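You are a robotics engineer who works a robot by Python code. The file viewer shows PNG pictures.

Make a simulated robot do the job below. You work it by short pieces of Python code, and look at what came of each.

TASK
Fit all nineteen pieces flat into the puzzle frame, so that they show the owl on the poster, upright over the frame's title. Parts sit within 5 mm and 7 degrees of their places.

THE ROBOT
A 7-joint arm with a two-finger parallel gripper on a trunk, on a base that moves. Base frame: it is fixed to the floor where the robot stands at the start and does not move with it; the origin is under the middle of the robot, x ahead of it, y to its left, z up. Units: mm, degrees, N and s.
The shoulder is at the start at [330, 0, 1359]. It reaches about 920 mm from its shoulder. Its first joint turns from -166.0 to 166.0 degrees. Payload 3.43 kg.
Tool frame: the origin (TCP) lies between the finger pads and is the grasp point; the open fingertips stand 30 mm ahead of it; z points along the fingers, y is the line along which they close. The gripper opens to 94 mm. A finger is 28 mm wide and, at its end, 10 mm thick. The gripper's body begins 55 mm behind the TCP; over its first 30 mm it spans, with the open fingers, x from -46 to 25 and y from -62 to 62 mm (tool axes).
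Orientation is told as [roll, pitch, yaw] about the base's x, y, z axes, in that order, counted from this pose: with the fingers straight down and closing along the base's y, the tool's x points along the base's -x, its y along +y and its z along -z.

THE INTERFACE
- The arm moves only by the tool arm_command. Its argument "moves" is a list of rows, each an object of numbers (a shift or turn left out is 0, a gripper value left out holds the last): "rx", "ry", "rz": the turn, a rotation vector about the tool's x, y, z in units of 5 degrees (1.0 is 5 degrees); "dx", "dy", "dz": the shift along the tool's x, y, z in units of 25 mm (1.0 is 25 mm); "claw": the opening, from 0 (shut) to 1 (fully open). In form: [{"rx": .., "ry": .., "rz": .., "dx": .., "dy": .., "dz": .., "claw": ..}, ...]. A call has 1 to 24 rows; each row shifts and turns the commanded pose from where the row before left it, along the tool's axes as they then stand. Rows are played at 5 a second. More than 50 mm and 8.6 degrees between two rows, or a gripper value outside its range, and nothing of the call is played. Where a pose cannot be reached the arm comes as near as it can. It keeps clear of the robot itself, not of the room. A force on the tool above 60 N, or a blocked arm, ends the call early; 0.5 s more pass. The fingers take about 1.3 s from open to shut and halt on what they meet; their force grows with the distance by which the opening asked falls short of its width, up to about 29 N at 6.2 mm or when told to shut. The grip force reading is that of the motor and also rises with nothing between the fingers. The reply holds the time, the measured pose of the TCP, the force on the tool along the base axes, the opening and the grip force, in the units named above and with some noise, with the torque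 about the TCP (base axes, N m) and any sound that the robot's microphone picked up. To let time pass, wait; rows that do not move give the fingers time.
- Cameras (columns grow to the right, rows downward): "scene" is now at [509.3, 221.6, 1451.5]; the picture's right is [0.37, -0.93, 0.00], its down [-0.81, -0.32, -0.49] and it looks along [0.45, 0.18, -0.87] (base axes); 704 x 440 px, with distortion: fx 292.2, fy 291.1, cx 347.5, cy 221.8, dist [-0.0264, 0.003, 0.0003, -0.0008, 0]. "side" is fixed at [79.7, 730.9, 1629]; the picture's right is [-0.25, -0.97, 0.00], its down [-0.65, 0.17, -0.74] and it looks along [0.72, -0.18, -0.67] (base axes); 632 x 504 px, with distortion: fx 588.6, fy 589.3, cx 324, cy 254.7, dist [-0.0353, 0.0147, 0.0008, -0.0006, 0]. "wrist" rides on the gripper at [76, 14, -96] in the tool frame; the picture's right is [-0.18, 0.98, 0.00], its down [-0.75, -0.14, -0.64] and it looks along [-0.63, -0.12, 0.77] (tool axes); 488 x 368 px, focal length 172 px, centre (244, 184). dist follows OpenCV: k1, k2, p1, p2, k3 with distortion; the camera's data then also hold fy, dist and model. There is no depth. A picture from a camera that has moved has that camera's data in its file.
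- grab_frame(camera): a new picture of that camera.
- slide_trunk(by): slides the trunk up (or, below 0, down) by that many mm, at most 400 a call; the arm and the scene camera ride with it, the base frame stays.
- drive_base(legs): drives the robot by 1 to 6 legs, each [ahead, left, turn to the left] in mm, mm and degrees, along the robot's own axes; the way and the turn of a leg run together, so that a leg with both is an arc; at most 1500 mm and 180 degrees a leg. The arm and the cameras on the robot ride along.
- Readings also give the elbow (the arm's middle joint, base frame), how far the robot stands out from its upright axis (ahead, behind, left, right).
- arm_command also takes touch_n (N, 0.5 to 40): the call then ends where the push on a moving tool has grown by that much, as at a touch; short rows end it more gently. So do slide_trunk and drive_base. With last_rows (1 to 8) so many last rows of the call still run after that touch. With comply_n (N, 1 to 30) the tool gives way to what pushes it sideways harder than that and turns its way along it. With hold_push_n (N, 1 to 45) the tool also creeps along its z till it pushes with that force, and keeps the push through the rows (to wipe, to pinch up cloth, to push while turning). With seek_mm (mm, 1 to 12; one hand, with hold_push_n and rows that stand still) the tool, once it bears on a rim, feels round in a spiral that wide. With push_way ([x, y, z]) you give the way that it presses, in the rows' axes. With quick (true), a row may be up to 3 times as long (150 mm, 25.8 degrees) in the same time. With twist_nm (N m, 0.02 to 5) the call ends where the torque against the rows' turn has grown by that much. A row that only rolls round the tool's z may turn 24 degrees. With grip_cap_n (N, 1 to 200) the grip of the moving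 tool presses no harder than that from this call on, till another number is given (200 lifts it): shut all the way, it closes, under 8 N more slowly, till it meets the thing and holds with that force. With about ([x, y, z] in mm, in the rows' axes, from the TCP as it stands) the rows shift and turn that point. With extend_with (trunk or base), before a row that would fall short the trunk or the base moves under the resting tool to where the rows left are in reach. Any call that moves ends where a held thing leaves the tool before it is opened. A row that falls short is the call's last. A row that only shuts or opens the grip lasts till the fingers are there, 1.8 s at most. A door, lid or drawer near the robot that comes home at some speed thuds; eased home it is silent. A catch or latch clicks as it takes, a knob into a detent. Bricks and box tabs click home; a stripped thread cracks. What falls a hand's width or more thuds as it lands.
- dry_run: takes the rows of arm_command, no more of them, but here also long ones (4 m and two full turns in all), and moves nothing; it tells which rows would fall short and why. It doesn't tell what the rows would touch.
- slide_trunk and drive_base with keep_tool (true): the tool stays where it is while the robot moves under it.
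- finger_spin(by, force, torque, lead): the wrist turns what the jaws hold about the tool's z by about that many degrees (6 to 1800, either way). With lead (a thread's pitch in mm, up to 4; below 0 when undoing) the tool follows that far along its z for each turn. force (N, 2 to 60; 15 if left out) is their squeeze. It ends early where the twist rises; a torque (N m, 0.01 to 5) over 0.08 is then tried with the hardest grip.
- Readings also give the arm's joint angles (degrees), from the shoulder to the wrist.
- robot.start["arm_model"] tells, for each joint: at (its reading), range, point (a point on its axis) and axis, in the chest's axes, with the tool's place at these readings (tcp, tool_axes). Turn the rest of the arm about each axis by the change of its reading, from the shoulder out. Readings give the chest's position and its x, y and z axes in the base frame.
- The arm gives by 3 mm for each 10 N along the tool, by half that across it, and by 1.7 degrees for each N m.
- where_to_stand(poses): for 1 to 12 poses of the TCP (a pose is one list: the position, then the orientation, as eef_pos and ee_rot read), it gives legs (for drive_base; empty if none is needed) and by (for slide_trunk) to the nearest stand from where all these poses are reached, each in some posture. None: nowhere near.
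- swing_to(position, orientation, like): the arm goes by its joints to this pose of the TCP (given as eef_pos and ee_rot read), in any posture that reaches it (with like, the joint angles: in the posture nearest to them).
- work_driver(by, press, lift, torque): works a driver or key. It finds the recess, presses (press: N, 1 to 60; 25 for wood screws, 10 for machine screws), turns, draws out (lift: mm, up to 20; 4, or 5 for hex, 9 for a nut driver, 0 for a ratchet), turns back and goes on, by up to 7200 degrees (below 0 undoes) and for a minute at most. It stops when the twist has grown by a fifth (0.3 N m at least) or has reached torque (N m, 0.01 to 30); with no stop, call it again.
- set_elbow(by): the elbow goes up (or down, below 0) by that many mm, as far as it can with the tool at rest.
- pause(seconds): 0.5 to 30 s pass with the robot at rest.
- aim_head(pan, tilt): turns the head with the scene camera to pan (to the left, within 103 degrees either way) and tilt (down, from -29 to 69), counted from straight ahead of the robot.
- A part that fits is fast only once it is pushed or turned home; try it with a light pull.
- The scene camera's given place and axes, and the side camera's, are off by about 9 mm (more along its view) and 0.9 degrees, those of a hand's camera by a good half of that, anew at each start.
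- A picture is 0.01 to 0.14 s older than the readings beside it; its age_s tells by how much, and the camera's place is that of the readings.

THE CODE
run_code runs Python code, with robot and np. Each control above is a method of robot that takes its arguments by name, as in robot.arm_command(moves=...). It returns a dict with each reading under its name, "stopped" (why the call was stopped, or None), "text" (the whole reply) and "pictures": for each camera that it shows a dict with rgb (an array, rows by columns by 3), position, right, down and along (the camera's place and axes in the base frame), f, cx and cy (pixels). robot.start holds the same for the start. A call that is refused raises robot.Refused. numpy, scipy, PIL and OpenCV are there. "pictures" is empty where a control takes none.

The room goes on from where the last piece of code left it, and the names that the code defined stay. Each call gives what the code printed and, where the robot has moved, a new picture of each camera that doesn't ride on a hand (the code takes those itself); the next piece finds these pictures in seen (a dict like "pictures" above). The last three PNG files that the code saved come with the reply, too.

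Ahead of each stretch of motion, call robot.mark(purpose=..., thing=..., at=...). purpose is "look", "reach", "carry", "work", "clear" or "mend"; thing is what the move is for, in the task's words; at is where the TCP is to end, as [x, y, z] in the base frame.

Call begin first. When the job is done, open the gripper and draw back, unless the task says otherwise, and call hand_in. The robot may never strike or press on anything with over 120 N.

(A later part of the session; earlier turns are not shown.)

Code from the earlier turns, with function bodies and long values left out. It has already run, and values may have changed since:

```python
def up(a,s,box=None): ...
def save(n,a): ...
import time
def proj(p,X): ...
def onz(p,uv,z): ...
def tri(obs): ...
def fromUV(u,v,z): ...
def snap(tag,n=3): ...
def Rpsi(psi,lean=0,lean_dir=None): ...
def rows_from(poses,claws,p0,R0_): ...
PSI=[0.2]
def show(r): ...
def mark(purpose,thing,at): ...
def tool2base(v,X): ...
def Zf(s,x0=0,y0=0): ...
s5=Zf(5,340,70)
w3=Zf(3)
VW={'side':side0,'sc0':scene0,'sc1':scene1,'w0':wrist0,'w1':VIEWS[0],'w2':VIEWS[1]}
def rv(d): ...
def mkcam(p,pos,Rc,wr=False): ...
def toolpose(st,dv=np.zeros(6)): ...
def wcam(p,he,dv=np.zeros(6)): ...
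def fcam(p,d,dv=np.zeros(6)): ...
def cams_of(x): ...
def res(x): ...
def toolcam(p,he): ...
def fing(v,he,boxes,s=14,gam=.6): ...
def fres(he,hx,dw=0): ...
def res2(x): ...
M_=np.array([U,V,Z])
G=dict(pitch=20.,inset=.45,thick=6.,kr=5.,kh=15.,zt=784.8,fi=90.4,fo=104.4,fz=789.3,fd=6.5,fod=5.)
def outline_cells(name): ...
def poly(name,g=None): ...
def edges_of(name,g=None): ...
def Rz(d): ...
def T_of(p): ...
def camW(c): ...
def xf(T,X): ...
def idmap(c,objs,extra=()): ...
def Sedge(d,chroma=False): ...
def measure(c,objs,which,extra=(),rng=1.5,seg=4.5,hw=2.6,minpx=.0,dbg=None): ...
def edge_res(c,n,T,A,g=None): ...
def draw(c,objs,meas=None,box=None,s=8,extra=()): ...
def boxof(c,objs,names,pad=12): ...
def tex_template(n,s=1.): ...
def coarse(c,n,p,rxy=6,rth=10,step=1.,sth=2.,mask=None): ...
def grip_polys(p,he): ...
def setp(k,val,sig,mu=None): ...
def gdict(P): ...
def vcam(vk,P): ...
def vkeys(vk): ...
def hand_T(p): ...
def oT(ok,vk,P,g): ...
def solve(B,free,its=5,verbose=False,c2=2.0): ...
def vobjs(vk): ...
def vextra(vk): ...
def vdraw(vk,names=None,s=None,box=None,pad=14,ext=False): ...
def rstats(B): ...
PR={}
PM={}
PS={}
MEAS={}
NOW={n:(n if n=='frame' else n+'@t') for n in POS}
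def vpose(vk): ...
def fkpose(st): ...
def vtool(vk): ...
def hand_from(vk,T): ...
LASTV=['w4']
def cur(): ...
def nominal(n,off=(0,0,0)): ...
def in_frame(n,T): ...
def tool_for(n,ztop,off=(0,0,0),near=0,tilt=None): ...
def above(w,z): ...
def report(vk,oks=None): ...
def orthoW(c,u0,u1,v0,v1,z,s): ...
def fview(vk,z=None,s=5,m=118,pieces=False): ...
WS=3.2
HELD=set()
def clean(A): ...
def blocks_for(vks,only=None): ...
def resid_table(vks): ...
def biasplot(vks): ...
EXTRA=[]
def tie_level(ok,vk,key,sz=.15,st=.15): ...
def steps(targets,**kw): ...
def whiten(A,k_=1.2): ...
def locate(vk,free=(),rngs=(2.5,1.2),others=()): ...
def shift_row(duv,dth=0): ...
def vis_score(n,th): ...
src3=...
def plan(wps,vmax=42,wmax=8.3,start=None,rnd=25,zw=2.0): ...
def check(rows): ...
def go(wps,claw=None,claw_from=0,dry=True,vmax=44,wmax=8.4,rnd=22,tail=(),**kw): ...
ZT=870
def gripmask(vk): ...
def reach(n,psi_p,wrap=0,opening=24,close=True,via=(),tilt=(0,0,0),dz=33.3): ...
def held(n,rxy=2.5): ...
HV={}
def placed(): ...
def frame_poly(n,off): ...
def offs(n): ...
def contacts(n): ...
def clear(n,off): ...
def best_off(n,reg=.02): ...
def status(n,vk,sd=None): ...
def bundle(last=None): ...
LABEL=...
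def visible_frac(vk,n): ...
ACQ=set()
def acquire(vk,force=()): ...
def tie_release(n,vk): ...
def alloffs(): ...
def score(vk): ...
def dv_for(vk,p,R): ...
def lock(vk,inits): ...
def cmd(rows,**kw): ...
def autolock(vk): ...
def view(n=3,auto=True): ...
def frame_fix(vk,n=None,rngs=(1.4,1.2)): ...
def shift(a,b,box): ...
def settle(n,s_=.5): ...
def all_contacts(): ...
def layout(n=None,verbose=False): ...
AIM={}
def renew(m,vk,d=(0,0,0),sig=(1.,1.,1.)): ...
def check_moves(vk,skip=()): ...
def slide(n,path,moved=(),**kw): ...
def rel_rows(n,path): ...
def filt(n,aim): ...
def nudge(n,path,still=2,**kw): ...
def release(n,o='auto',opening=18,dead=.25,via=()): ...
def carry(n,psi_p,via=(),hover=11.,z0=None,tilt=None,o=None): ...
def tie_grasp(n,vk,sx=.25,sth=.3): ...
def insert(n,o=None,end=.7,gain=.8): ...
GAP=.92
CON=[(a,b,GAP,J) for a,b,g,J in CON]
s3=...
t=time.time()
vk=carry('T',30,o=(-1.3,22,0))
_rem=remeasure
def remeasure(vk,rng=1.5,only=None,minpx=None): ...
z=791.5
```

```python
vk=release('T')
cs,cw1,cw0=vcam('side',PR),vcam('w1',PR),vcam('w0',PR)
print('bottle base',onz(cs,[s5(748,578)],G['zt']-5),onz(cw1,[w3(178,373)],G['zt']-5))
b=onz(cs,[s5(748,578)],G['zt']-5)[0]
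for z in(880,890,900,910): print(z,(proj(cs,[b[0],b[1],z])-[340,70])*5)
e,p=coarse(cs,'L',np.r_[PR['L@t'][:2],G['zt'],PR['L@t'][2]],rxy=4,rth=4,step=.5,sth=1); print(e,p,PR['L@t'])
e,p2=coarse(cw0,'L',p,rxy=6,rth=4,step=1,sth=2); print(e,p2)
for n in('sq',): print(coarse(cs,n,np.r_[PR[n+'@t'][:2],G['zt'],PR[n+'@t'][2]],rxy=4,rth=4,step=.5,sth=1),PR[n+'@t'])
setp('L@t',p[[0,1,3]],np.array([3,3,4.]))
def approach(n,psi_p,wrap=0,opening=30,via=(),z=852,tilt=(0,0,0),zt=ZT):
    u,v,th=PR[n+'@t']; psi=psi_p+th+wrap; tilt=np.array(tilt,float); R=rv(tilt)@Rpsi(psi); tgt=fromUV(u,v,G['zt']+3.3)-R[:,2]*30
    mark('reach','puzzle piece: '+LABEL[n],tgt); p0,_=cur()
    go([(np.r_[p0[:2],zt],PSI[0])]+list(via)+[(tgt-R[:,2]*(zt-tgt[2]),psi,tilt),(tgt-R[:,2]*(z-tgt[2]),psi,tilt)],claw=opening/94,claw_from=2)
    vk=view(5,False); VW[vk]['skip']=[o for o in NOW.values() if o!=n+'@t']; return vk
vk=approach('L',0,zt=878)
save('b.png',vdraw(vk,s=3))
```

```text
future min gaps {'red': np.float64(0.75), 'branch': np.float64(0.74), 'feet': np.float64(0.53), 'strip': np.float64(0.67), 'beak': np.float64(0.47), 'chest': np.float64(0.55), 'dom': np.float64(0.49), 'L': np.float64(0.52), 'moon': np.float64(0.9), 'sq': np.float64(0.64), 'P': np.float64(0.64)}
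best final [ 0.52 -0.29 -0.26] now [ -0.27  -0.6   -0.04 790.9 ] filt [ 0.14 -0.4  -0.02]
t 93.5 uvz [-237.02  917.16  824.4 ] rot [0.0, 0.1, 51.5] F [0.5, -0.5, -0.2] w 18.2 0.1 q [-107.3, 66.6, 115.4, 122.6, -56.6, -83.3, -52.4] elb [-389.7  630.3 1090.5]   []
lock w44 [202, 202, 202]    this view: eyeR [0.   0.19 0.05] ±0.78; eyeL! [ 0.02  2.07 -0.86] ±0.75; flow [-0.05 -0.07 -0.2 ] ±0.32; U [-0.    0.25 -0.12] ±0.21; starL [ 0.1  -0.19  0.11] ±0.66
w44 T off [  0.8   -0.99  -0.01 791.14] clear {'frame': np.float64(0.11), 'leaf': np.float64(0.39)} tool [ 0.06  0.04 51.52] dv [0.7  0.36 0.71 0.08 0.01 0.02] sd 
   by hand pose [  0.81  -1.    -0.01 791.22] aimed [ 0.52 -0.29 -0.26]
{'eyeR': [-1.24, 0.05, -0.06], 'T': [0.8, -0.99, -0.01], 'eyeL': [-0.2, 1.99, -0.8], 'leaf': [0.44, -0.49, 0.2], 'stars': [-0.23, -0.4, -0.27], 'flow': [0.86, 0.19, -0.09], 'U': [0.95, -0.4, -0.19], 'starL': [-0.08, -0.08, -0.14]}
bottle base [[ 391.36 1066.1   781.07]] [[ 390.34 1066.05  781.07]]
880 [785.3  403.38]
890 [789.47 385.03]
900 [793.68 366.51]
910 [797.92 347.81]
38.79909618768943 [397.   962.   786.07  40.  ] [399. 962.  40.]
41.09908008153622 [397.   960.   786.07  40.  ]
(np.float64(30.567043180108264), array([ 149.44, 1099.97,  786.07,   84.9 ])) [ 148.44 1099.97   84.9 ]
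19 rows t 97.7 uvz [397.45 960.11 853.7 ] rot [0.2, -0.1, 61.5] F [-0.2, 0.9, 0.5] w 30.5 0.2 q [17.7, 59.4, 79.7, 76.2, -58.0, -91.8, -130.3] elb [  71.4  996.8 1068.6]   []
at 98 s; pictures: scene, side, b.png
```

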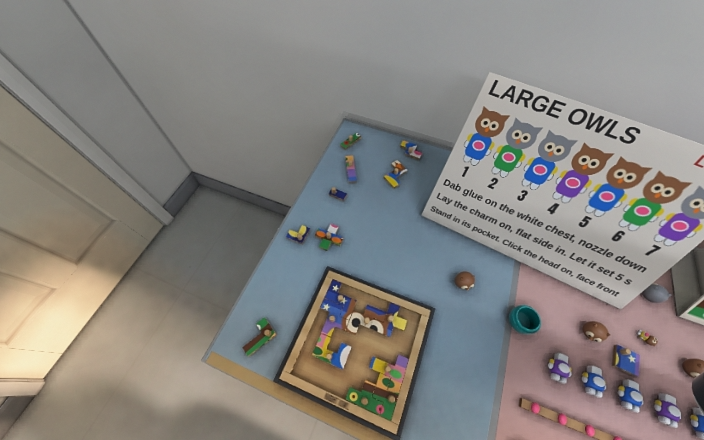

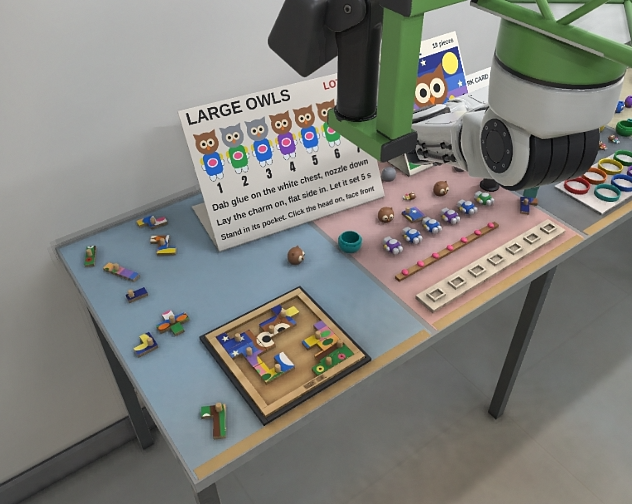

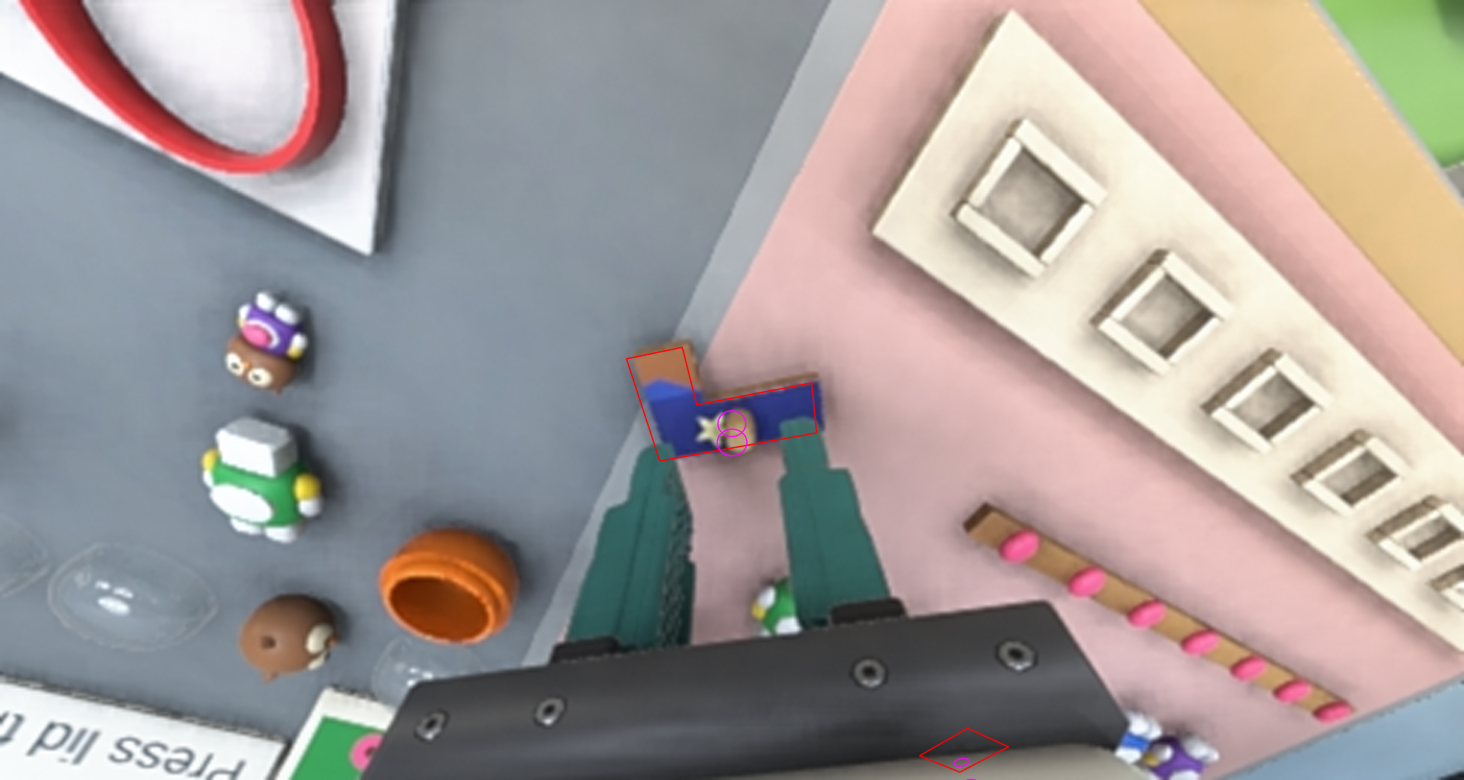

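```python
bad=NOW['eyeL']; good=[k for k in PR if k.startswith('eyeL@f') and k!=bad][-1]; NOW['eyeL']=good
for k in VW:
    if bad in VW[k]['inst']: VW[k]['inst']=[good if o==bad else o for o in VW[k]['inst']]; MEAS.get(k,{}).pop(bad,None)
for D in(PR,PM,PS): D.pop(bad)
def check_moves(vk,skip=(),near=None):
    out=[]
    for m in placed():
        if m in skip: continue
        k=NOW[m]; keep=(PR[k].copy(),PM[k].copy(),PS[k].copy(),MEAS[vk].get(k))
        PM[k]=PR[k].copy(); PS[k]=np.array([.7,.7,.8]); B=None
        for rng in(2.2,1.3):
            remeasure(vk,rng,only=[k]); B=blocks_for([vk],only=[k])
            if not B: break
            sd=solve(B,[k],its=4)
        d=PR[k]-keep[0]; npt=len(MEAS[vk].get(k,[])); PR[k],PM[k],PS[k]=keep[:3]
        if keep[3] is not None: MEAS[vk][k]=keep[3]
        else: MEAS[vk].pop(k,None)
        if not B or npt<7: continue
        z=np.abs(d)/(sd[k]+.03); flag=bool(((z>2.6)&(np.abs(d)>[.4,.4,.6])&(sd[k]<.3)).any()) and npt>=10; out.append(f'{m}{"!" if flag else ""} {d} ±{sd[k].max():.2f} n{npt}')
        if flag: k2=renew(m,vk,d,(.5,.5,.6)); PM[k2]=keep[0]+d*.5; remeasure(vk,1.3,only=[k2]); solve(blocks_for([vk],only=[k2]),[k2],its=3)
    print('   this view:','; '.join(out))
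def acquire1(vk,n,rxy=5,rth=5):
    o=n+'@t'; u,v,th=PR[o]; c=vcam(vk,PR); m=gripmask(vk); m[:2]=m[-2:]=1; m[:,:2]=m[:,-2:]=1; PS[o][:]=[8,8,8]
    e,p=coarse(c,n,np.array([u,v,G['zt'],th]),rxy=rxy,rth=rth,step=.5 if rxy<6 else 1,sth=1,mask=m); PR[o]=p[[0,1,3]]
    for rng in(3.,2.,1.3):
        remeasure(vk,rng,only=[o]); sd=solve(blocks_for([vk],only=[o]),[o]+(['dv:'+vk] if rng<2.5 else []),its=4)
    ACQ.add(n); print('acquired',n,e,PR[o],sd,len(MEAS[vk][o])); report(vk,[o])
def descend(n,psi_p,wrap=0,tilt=(0,0,0),opening=24,dz=33.3):
    u,v,th=PR[n+'@t']; psi=psi_p+th+wrap; tilt=np.array(tilt,float); R=rv(tilt)@Rpsi(psi); tgt=fromUV(u,v,G['zt']+3.3)-R[:,2]*(dz-3.3)
    return go([(tgt-R[:,2]*19,psi,tilt),(tgt,psi,tilt)],claw=opening/94,rnd=6,vmax=34,tail=[dict(claw=0)])
vk=LASTV[0]; acquire1(vk,'L'); save('a.png',vdraw(vk,['L']))
descend('L',0); vk=held('L'); tie_grasp('L',vk)
save('c.png',vdraw(vk,['L']))
```

```text
acquired L 31.822708811402006 [395.06 960.12  40.61] {'L@t': array([0.83, 0.84, 0.33]), 'dv:w45': array([0.8 , 0.8 , 0.5 , 0.13, 0.13, 0.13])} 25
w45 L@t 0:n8 -0.40±0.22 w3 | 1:n3 -0.27±0.10 w1 | 2:n4 +0.34±0.08 w2 | 3:n5 -0.09±0.13 w-2 | 4:n3 +0.01±0.03 w-3 | 5:n2 +0.01±0.01 w-1
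3 rows t 99.5 uvz [395.34 959.66 819.3 ] rot [-0.1, 0.1, 62.0] F [-0.3, 1.7, 5.6] w 8.9 29.1 q [17.5, 56.5, 80.6, 74.0, -55.3, -88.7, -129.2] elb [  66.7  986.5 1049.3]   []
lock w46 [0, 0, 0] w46 expected [-0.59 -0.03 32.23  0.21  0.09  0.11] coarse [ 1.14 -0.74 33.23  0.21] 
in hand [ 1.37 -0.25 32.2  -0.96  0.07  0.16] sd [0.22 0.09 0.34 0.23 0.24 0.24] dv [ 0.    0.   -1.    0.   -0.02  0.  ]
w46 L@h 0:n5 -0.21±0.08 w4 | 1:n2 -0.48±0.22 w2 | 2:n5 +0.61±0.21 w3 | 3:n7 +0.01±0.09 w-3 | 4:n1 -0.13±0.00 w-4 | 5:n4 +0.05±0.08 w-1
at 99 s; pictures: scene, side, a.png, c.png
```

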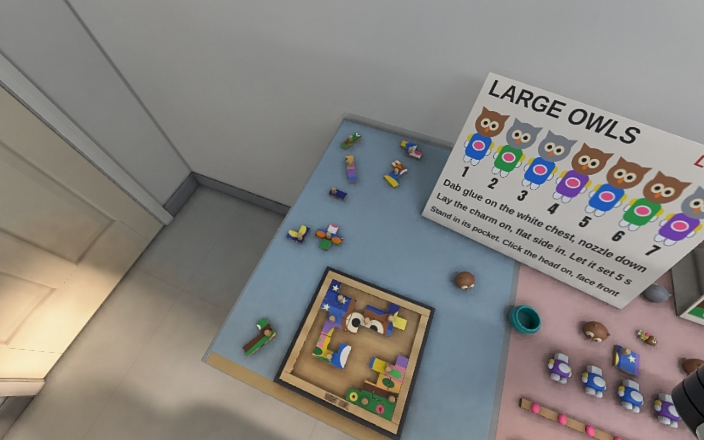

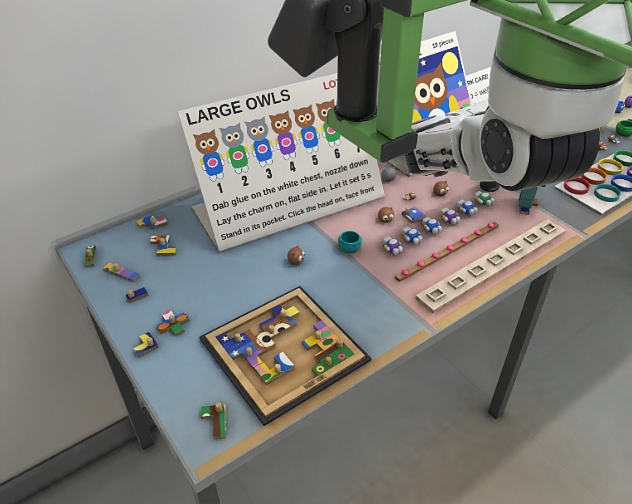

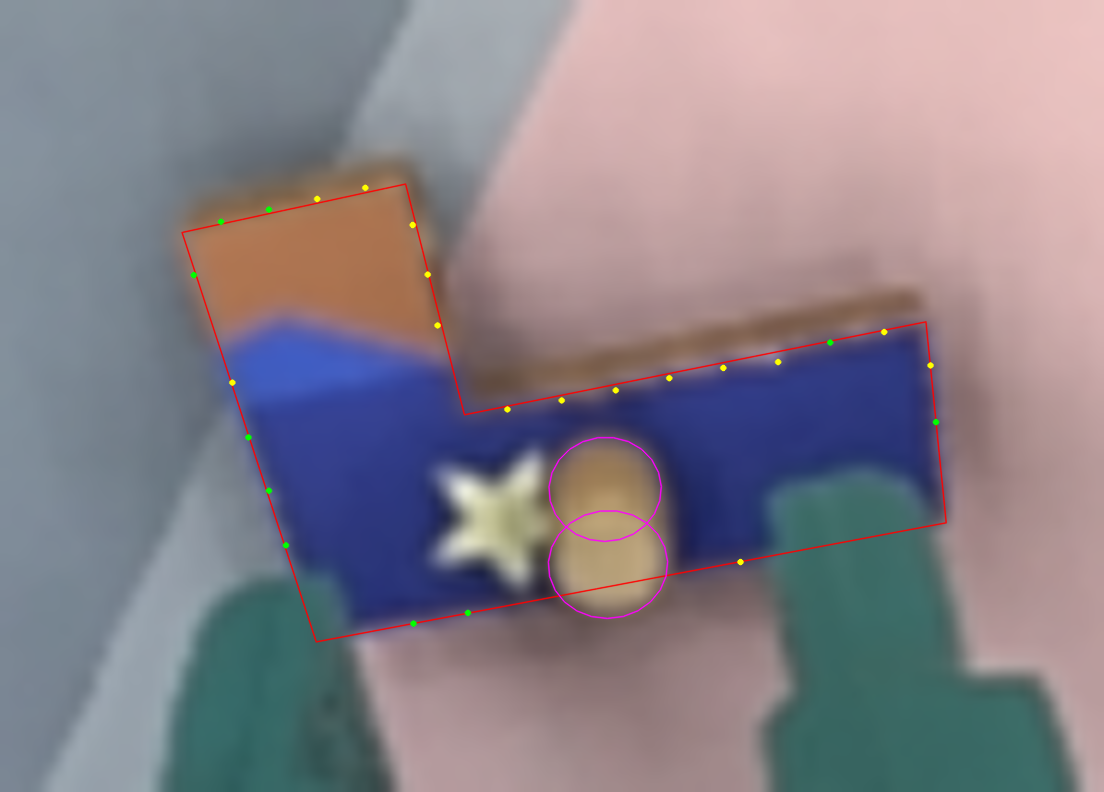

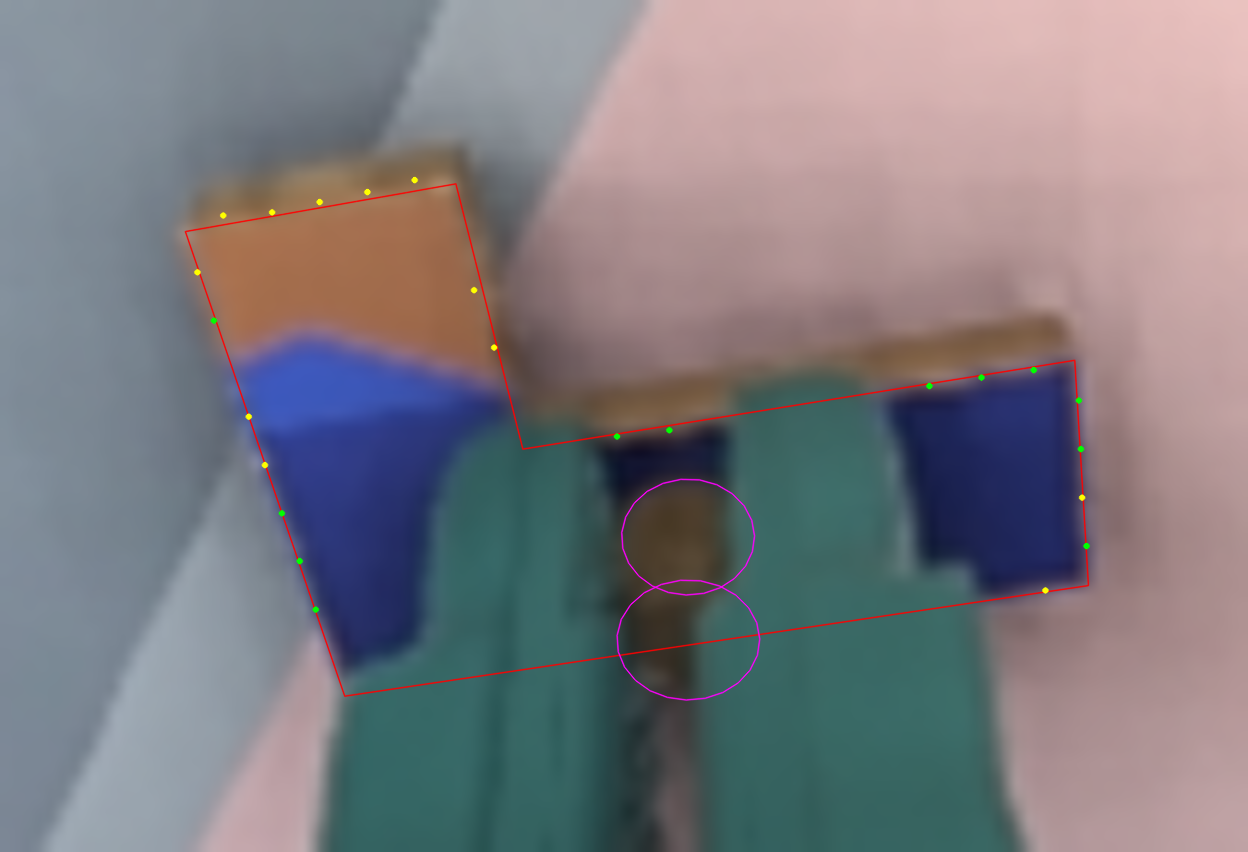

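```python
EXTRA[:]=[b for b in EXTRA if not(b[2][1]=='L@h' and b[2][2]=='grasp')]
EXTRA[:]=[b for b in EXTRA if b[2][1]!='L@h']; tie_level('L@h',HV['L'][0],'zt',.8,.25)
print(best_off('L'))
p0,_=cur()
vk=carry('L',0,z0=[(np.r_[p0[:2],878],PSI[0])]); alloffs(); report(vk,['L@h','frame'])
save('b.png',vdraw(vk,s=3)); save('c.png',vdraw(vk,['L'],pad=25))
```

```text
[-0.09 -0.14 -0.05]
aim [-0.09 -0.14 -0.05] {'stars': np.float64(0.93), 'frame': np.float64(1.04), 'eyeL': np.float64(0.7)}
23 rows t 104.5 uvz [-337.13 1019.07  832.8 ] rot [0.1, -0.1, 22.4] F [0.2, -0.4, 0.3] w 8.9 28.9 q [-90.3, 80.5, 114.6, 97.5, -76.3, -67.2, -12.7] elb [-423.3  730.3 1173.9]   []
lock w47 [248, 250, 249]    this view: eyeR [ 0.13  0.14 -0.1 ] ±0.18 n29; T [-0.07 -0.    0.13] ±0.11 n41; eyeL [ 0.05  0.06 -0.12] ±0.28 n21; U [ 0.25 -0.2   0.49] ±0.28 n22; starL [-0.04 -0.08  0.34] ±0.16 n31
w47 L off [ -0.74  -1.33   0.15 800.15] clear {'stars': np.float64(-0.13), 'frame': np.float64(2.17), 'eyeL': np.float64(-0.22)} tool [ 0.03 -0.11 22.55] dv [-0.83  1.12 -0.52 -0.06 -0.03  0.15] sd 
   hand [ 1.26 -0.22 32.12 -0.85  0.07  0.14]
{'eyeR': [-1.2, 0.09, -0.04], 'T': [0.64, -0.99, 0.06], 'eyeL': [-0.22, -0.07, 0.2], 'leaf': [0.44, -0.49, 0.21], 'stars': [-0.23, -0.4, -0.27], 'flow': [0.86, 0.19, -0.09], 'U': [0.95, -0.4, -0.19], 'starL': [-0.08, -0.08, -0.12]}
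w47 L@h 0:n3 -0.10±0.16 w4 | 2:n5 -0.08±0.21 w3 | 3:n4 -0.05±0.11 w-3
w47 frame 0:n13 +0.24±0.12 w4 | 1:n23 +0.19±0.08 w6 | 3:n9 +0.00±0.25 w3 | 5:n40 +0.10±0.06 w-5 | 6:n28 +0.16±0.07 w-3 | 7:n35 +0.25±0.07 w-2
at 105 s; pictures: scene, side, b.png, c.png
```

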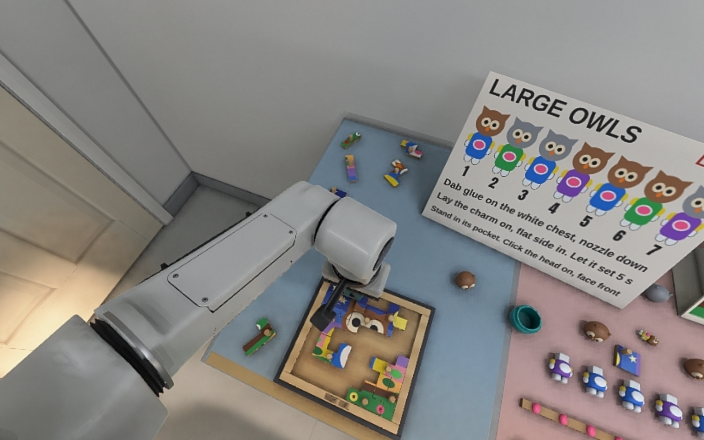

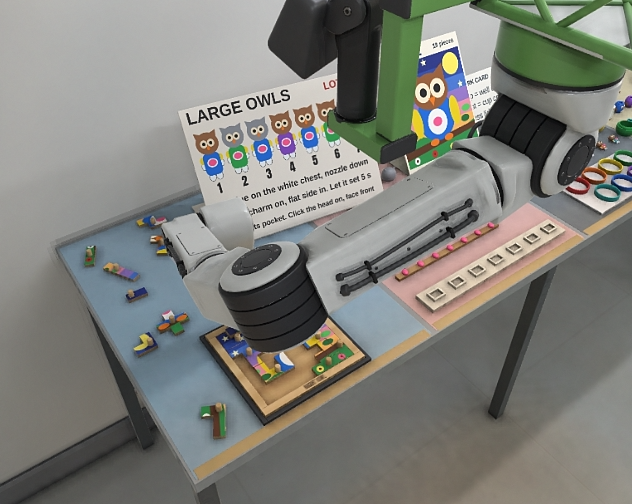

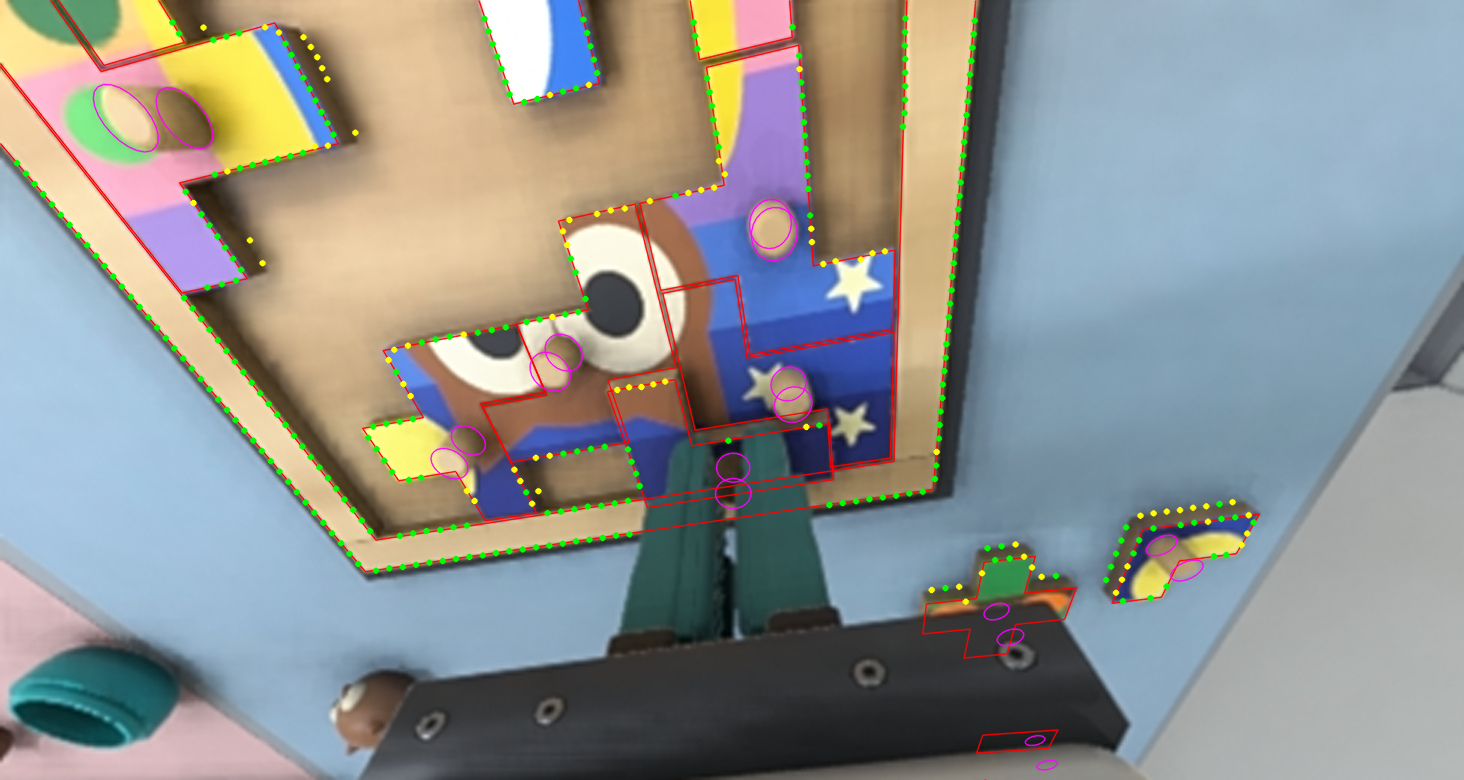

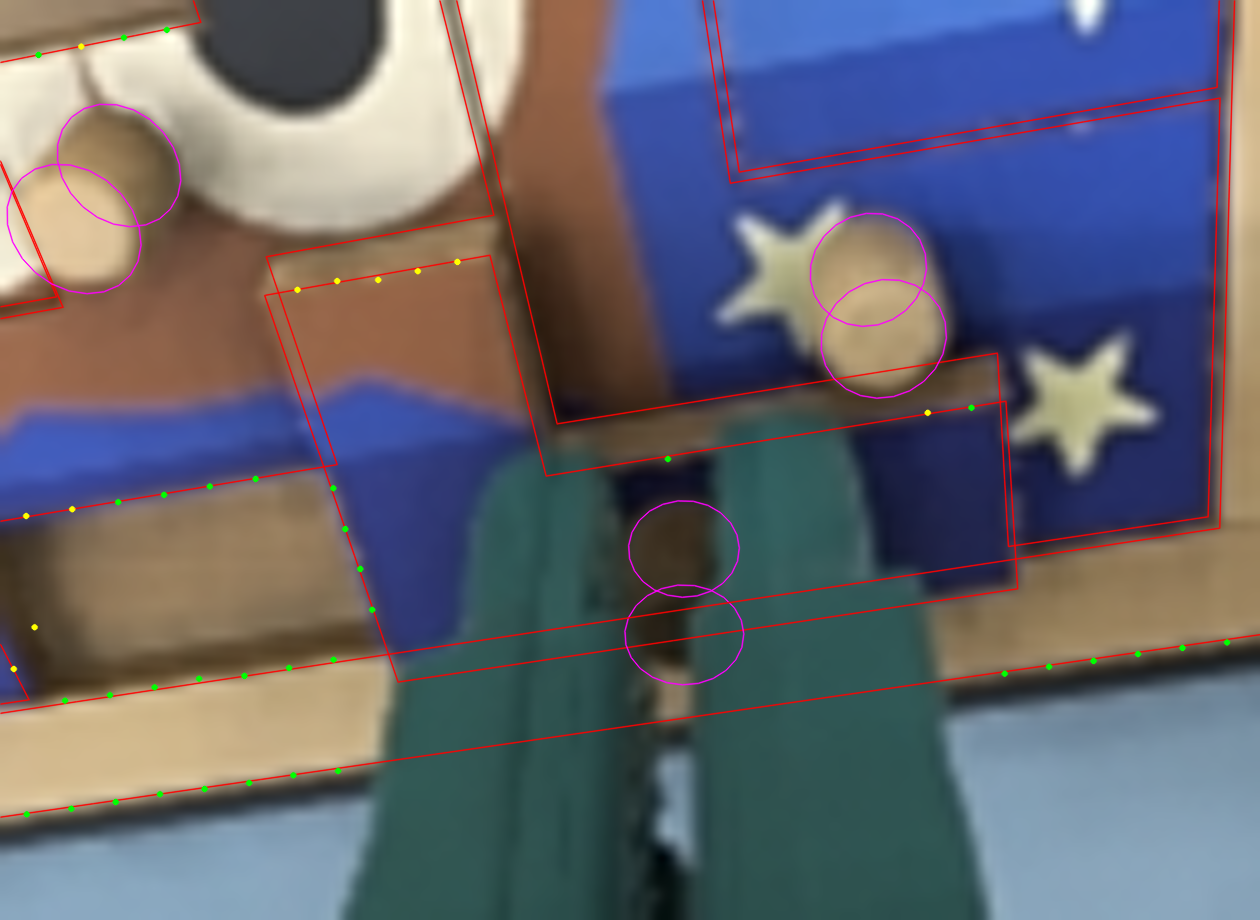

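```python
def insert(n,o=None,end=.7,gain=.85,tn=3):
    o=AIM[n] if o is None else np.array(o,float); e=offs(n); z=e[3]; zf=G['zf']; zs=[min(z,zf+10.6),zf+9.4,zf+8.3,zf+7.2,zf+5.6,zf+3.4,zf+1.7,zf+end]
    zs=[zs[0]]*(2 if z<zf+10.2 else 1)+[q for q in zs[1:] if q<zs[0]-.3]; oc=e[:3]+(o-e[:3])*[gain,gain,1]
    print('aim',o,clear(n,o)); return nudge(n,[(oc,q) for q in zs],touch_n=tn)
r=insert('L',o=(-.15,-.05,-.05)); save('c.png',vdraw(LASTV[0],['L'],pad=25))
```

```text
aim [-0.15 -0.05 -0.05] {'stars': np.float64(0.87), 'frame': np.float64(0.94), 'eyeL': np.float64(0.76)}
t 106.7 uvz [-337.25 1020.41  825.  ] rot [0.1, -0.1, 22.4] F [-0.5, 1.5, -0.5] w 8.9 28.9 q [-90.0, 79.7, 114.9, 96.6, -75.7, -66.9, -12.6] elb [-426.3  733.6 1165.5]   []
lock w48 [255, 255, 256]    this view: eyeR [ 0.03  0.09 -0.01] ±0.18 n29; T [-0.01  0.04  0.12] ±0.11 n42; eyeL [ 0.08 -0.05 -0.19] ±0.28 n24; U [ 0.24 -0.23  0.52] ±0.29 n17; starL [-0.02 -0.06  0.19] ±0.15 n33
w48 L off [ -0.02   0.     0.14 792.52] clear {'stars': np.float64(0.97), 'frame': np.float64(0.85), 'eyeL': np.float64(0.6)} tool [-0.   -0.12 22.55] dv [-0.55  0.36 -0.36 -0.09 -0.06  0.15] sd 
   hand [ 1.26 -0.22 32.12 -0.87  0.07  0.13]
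   cmd [ 0.5   1.08 -0.2  -8.31] err [0.22 0.24 0.19 0.68] dq [ 0.3 -0.8  0.3 -0.9  0.6  0.3  0.1]
at 107 s; pictures: scene, side, c.png
```

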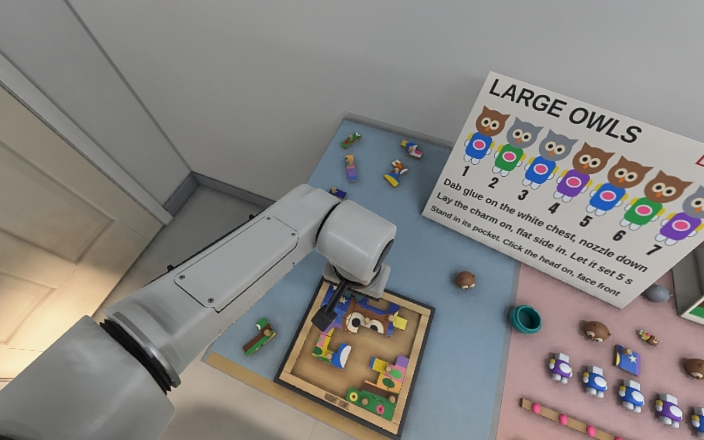

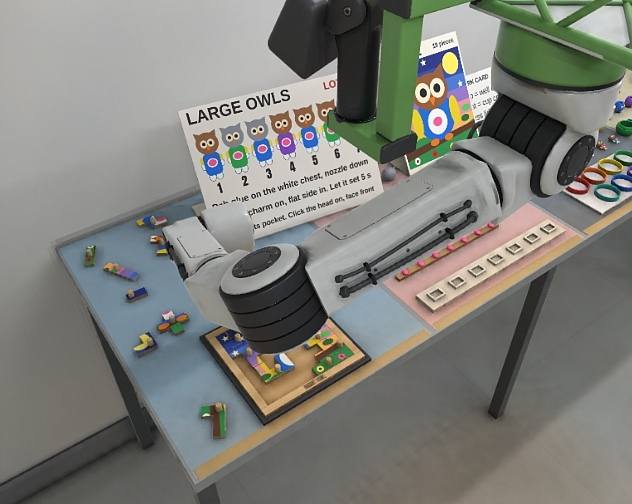

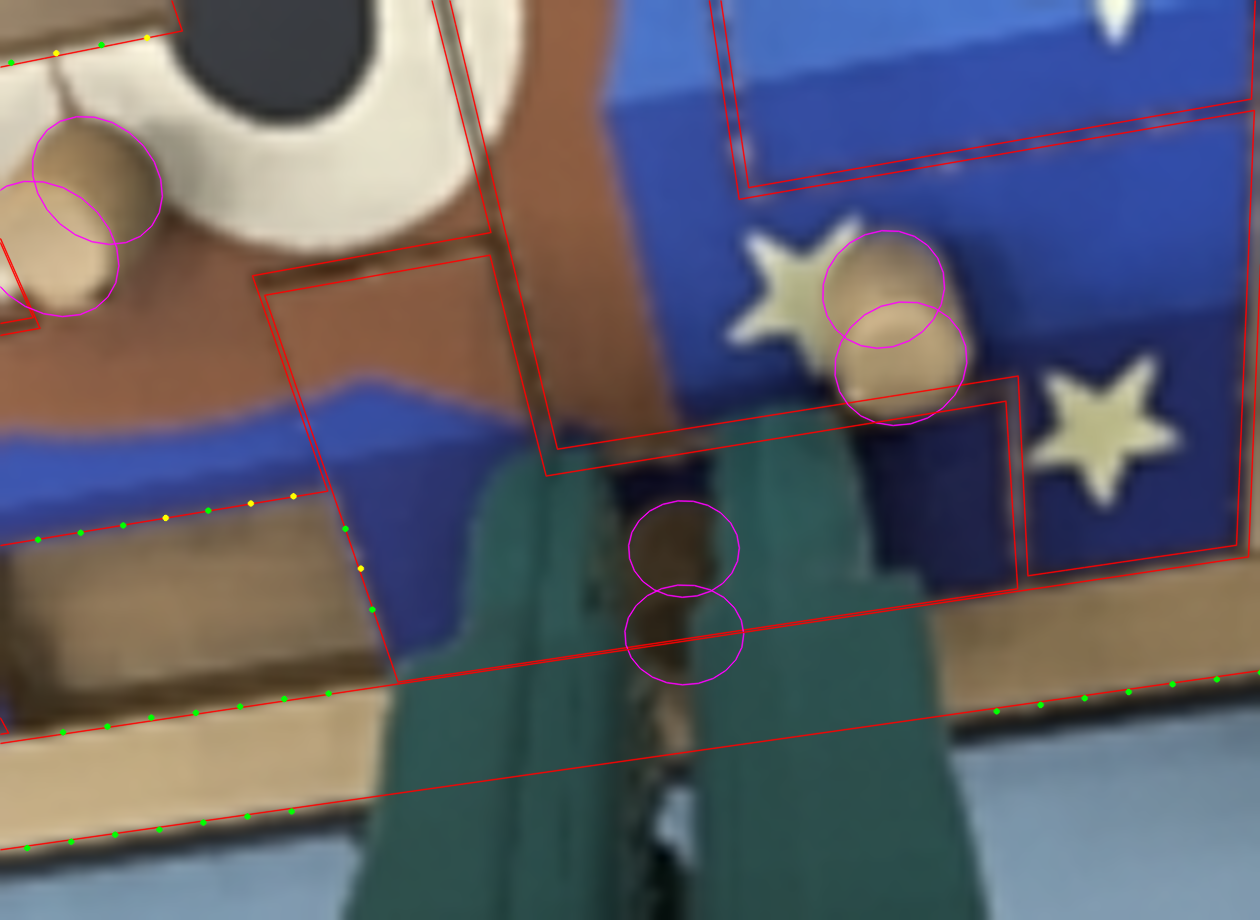

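```python
vk=release('L',o=(-1.5,0,0),via=[(-.8,0,0)])
k=renew('stars',vk,(min(0,offs('L')[0]+GAP+.25),0,0),(.3,.2,.25)); frame_fix(vk,'L'); alloffs()
save('a.png',up(VW[vk]['rgb'],7,(110,60,330,200)))
u,v,th=PR['sq@t']; print(u,v,th)
vk=approach('sq',-60,zt=885,z=858)
VW[vk]['skip']=[o for o in NOW.values() if o!='sq@t']
acquire1(vk,'sq',rxy=3); save('b.png',vdraw(vk,s=3))
```

```text
t 108.0 uvz [-339.07 1020.7   823.9 ] rot [0.1, -0.1, 22.4] F [-0.6, 0.3, 0.1] w 17.7 0.1 q [-90.1, 79.6, 115.0, 96.3, -75.7, -66.8, -12.2] elb [-426.   735.  1169.5]   []
lock w49 [257, 256, 257]    this view: eyeR [0.04 0.05 0.01] ±0.17 n31; T [ 0.    0.02 -0.01] ±0.10 n46; eyeL [-0.05 -0.06  0.11] ±0.26 n25; U [ 0.05 -0.15  0.09] ±0.39 n15; starL [-0.08 -0.02  0.35] ±0.14 n33
w49 L off [ -1.81  -0.05   0.15 791.14] clear {'stars': np.float64(-0.82), 'frame': np.float64(0.89), 'eyeL': np.float64(1.07)} tool [-0.02 -0.13 22.55] dv [-0.87  0.25 -0.58 -0.1  -0.08  0.14] sd 
   by hand pose [ -1.85  -0.05   0.13 791.2 ] aimed (-1.5, 0, 0)
{'eyeR': [-1.19, 0.12, -0.02], 'T': [0.64, -0.95, 0.1], 'eyeL': [-0.22, -0.08, 0.21], 'leaf': [0.44, -0.49, 0.21], 'stars': [-0.23, -0.4, -0.27], 'flow': [0.86, 0.19, -0.09], 'U': [0.95, -0.4, -0.19], 'starL': [-0.08, -0.09, -0.08], 'L': [-1.81, -0.05, 0.15]}
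{'eyeR': [-1.19, 0.12, -0.02], 'T': [0.64, -0.95, 0.1], 'eyeL': [-0.22, -0.08, 0.21], 'leaf': [0.44, -0.49, 0.21], 'stars': [-0.87, -0.4, -0.27], 'flow': [0.86, 0.19, -0.09], 'U': [0.95, -0.4, -0.19], 'starL': [-0.08, -0.09, -0.08], 'L': [-1.81, -0.05, 0.15]}
148.438625979235 1099.972107698831 84.89835575964932
17 rows t 111.9 uvz [ 148.8  1098.68  858.2 ] rot [0.2, 0.3, 46.2] F [1.1, -0.1, 0.1] w 30.1 0.1 q [-24.3, 67.3, 96.8, 93.7, -67.2, -85.4, -96.1] elb [-169. 1024. 1104.]   []
acquired sq 24.24804262841256 [ 148.61 1100.     84.47] {'sq@t': array([0.83, 0.86, 0.42]), 'dv:w50': array([0.8 , 0.8 , 0.57, 0.13, 0.13, 0.13])} 25
w50 sq@t 0:n8 -0.03±0.05 w-0 | 1:n5 +0.03±0.05 w-3 | 2:n5 -0.04±0.23 w-1 | 3:n7 +0.02±0.11 w2
at 112 s; pictures: scene, side, a.png, b.png
```

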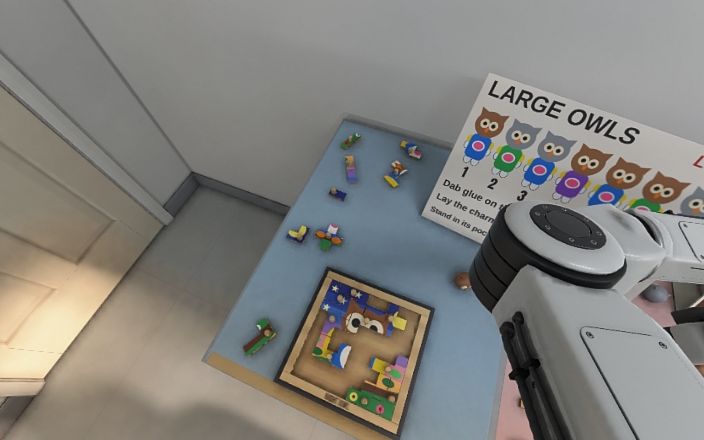

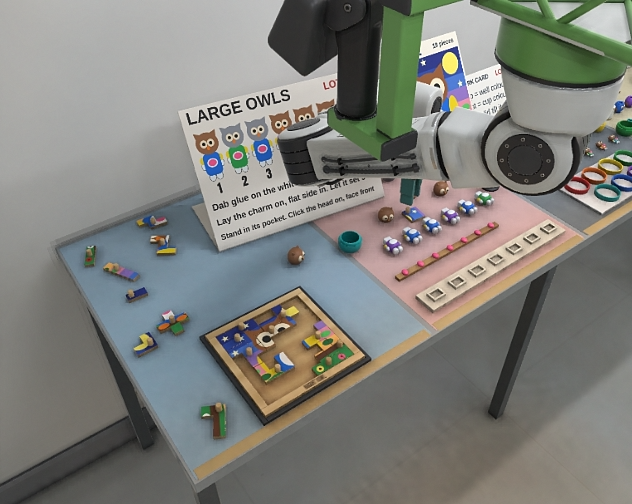

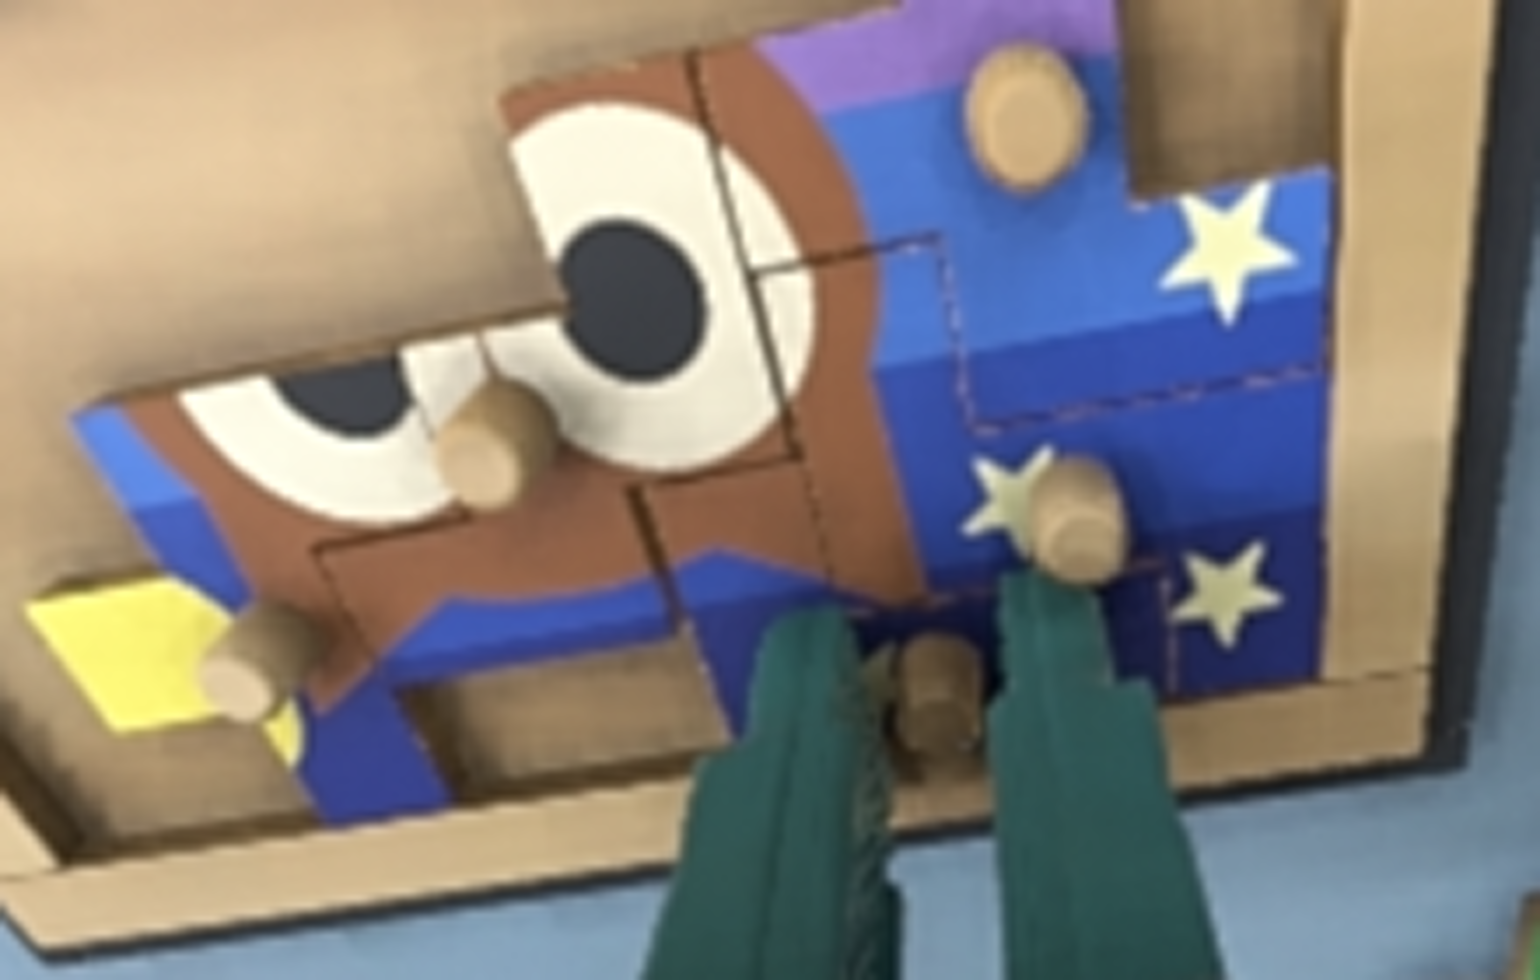

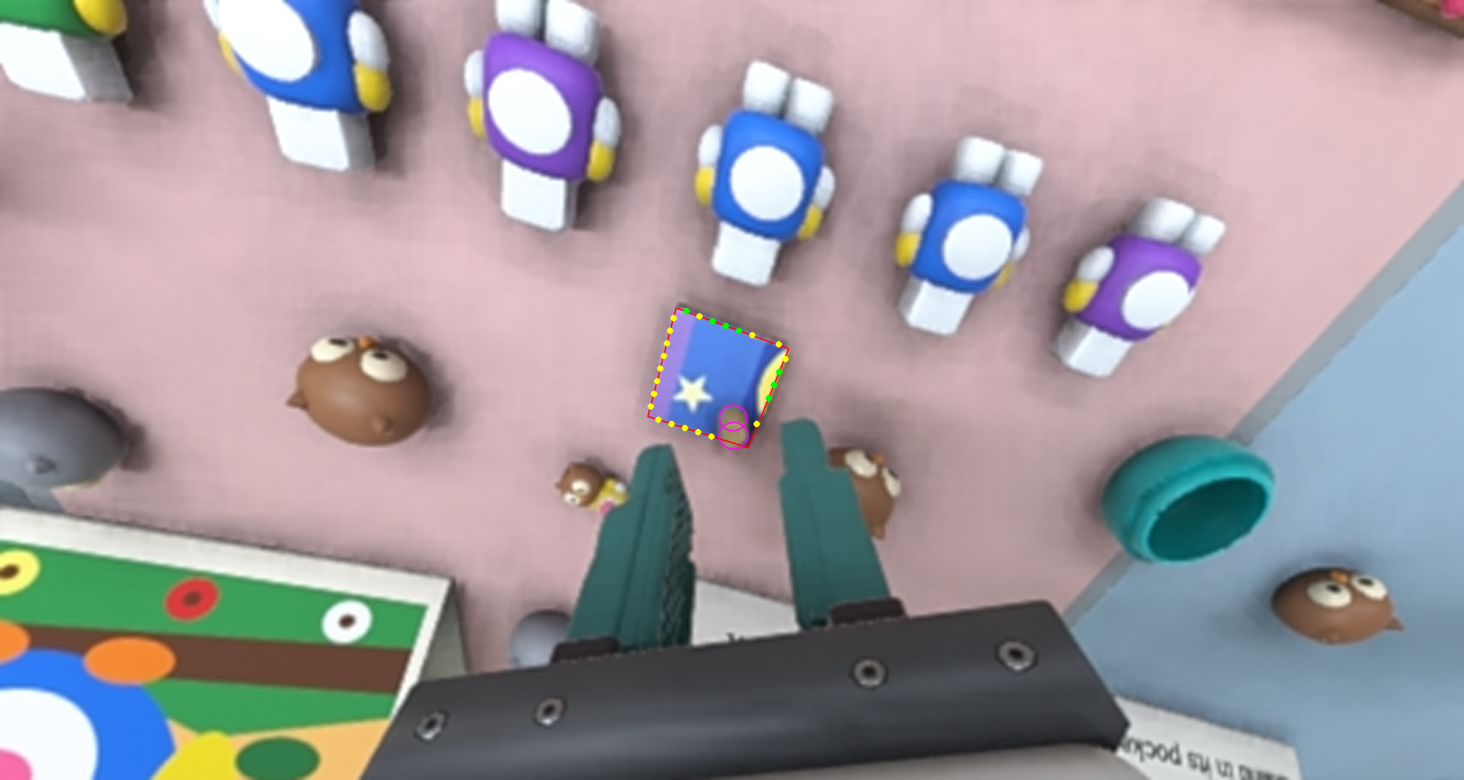

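```python
X,e=tri([(vcam('w1',PR),w3(664,372)),(vcam('side',PR),s5(230,724))]); print('head',X,e)
u,v,th=PR['sq@t']; R=M_@Rpsi(th-60); d=R.T@(X-[u,v,X[2]]); print(d,np.hypot(max(abs(d[0])-13.5,0),max(abs(d[1])-20.5,0))-17)
def descend(n,psi_p,wrap=0,tilt=(0,0,0),opening=24,dz=33.3):
    u,v,th=PR[n+'@t']; psi=psi_p+th+wrap; tilt=np.array(tilt,float); R=rv(tilt)@Rpsi(psi); tgt=fromUV(u,v,G['zt']+3.3)-R[:,2]*(dz-3.3)
    return go([(tgt-R[:,2]*19,psi,tilt),(tgt,psi,tilt)],claw=opening/94,rnd=6,vmax=28,tail=[dict(dx=0.),dict(claw=0)])
assert np.hypot(max(abs(d[0])-13.5,0),max(abs(d[1])-20.5,0))-17>3
descend('sq',-60,opening=20); vk=held('sq'); EXTRA[:]=[b for b in EXTRA if b[2][1]!='sq@h']; tie_level('sq@h',vk,'zt',.8,.25)
save('c.png',vdraw(vk,['sq']))
```

```text
head [  96.96 1116.77  793.42] [array([-0.1, -0.1]), array([-0.1, -0. ])]
[-36.66  40.06   0.  ] 13.309997723409985
6 rows t 114.0 uvz [ 148.2  1100.42  820.  ] rot [-0.3, -0.1, 46.2] F [-0.5, -0.1, 1.1] w 9.3 28.9 q [-24.4, 64.0, 98.7, 90.6, -63.5, -82.1, -94.4] elb [-165.3 1015.7 1083.7]   []
lock w51 [0, 0, 0] w51 expected [ 0.61 -0.02 33.63 59.87 -0.11  0.3 ] coarse [ 1.03 -1.16 33.93 57.87] 
in hand [ 0.61 -0.09 33.62 59.59 -0.13  0.28] sd [0.22 0.15 0.49 0.31 0.24 0.24] dv [-0.    0.   -0.3   0.01 -0.    0.  ]
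w51 sq@h 0:n9 +0.00±0.10 w-0 | 1:n2 +0.01±0.02 w-4 | 2:n3 +0.13±0.19 w-2 | 3:n10 -0.05±0.11 w3
at 114 s; pictures: scene, side, c.png
```

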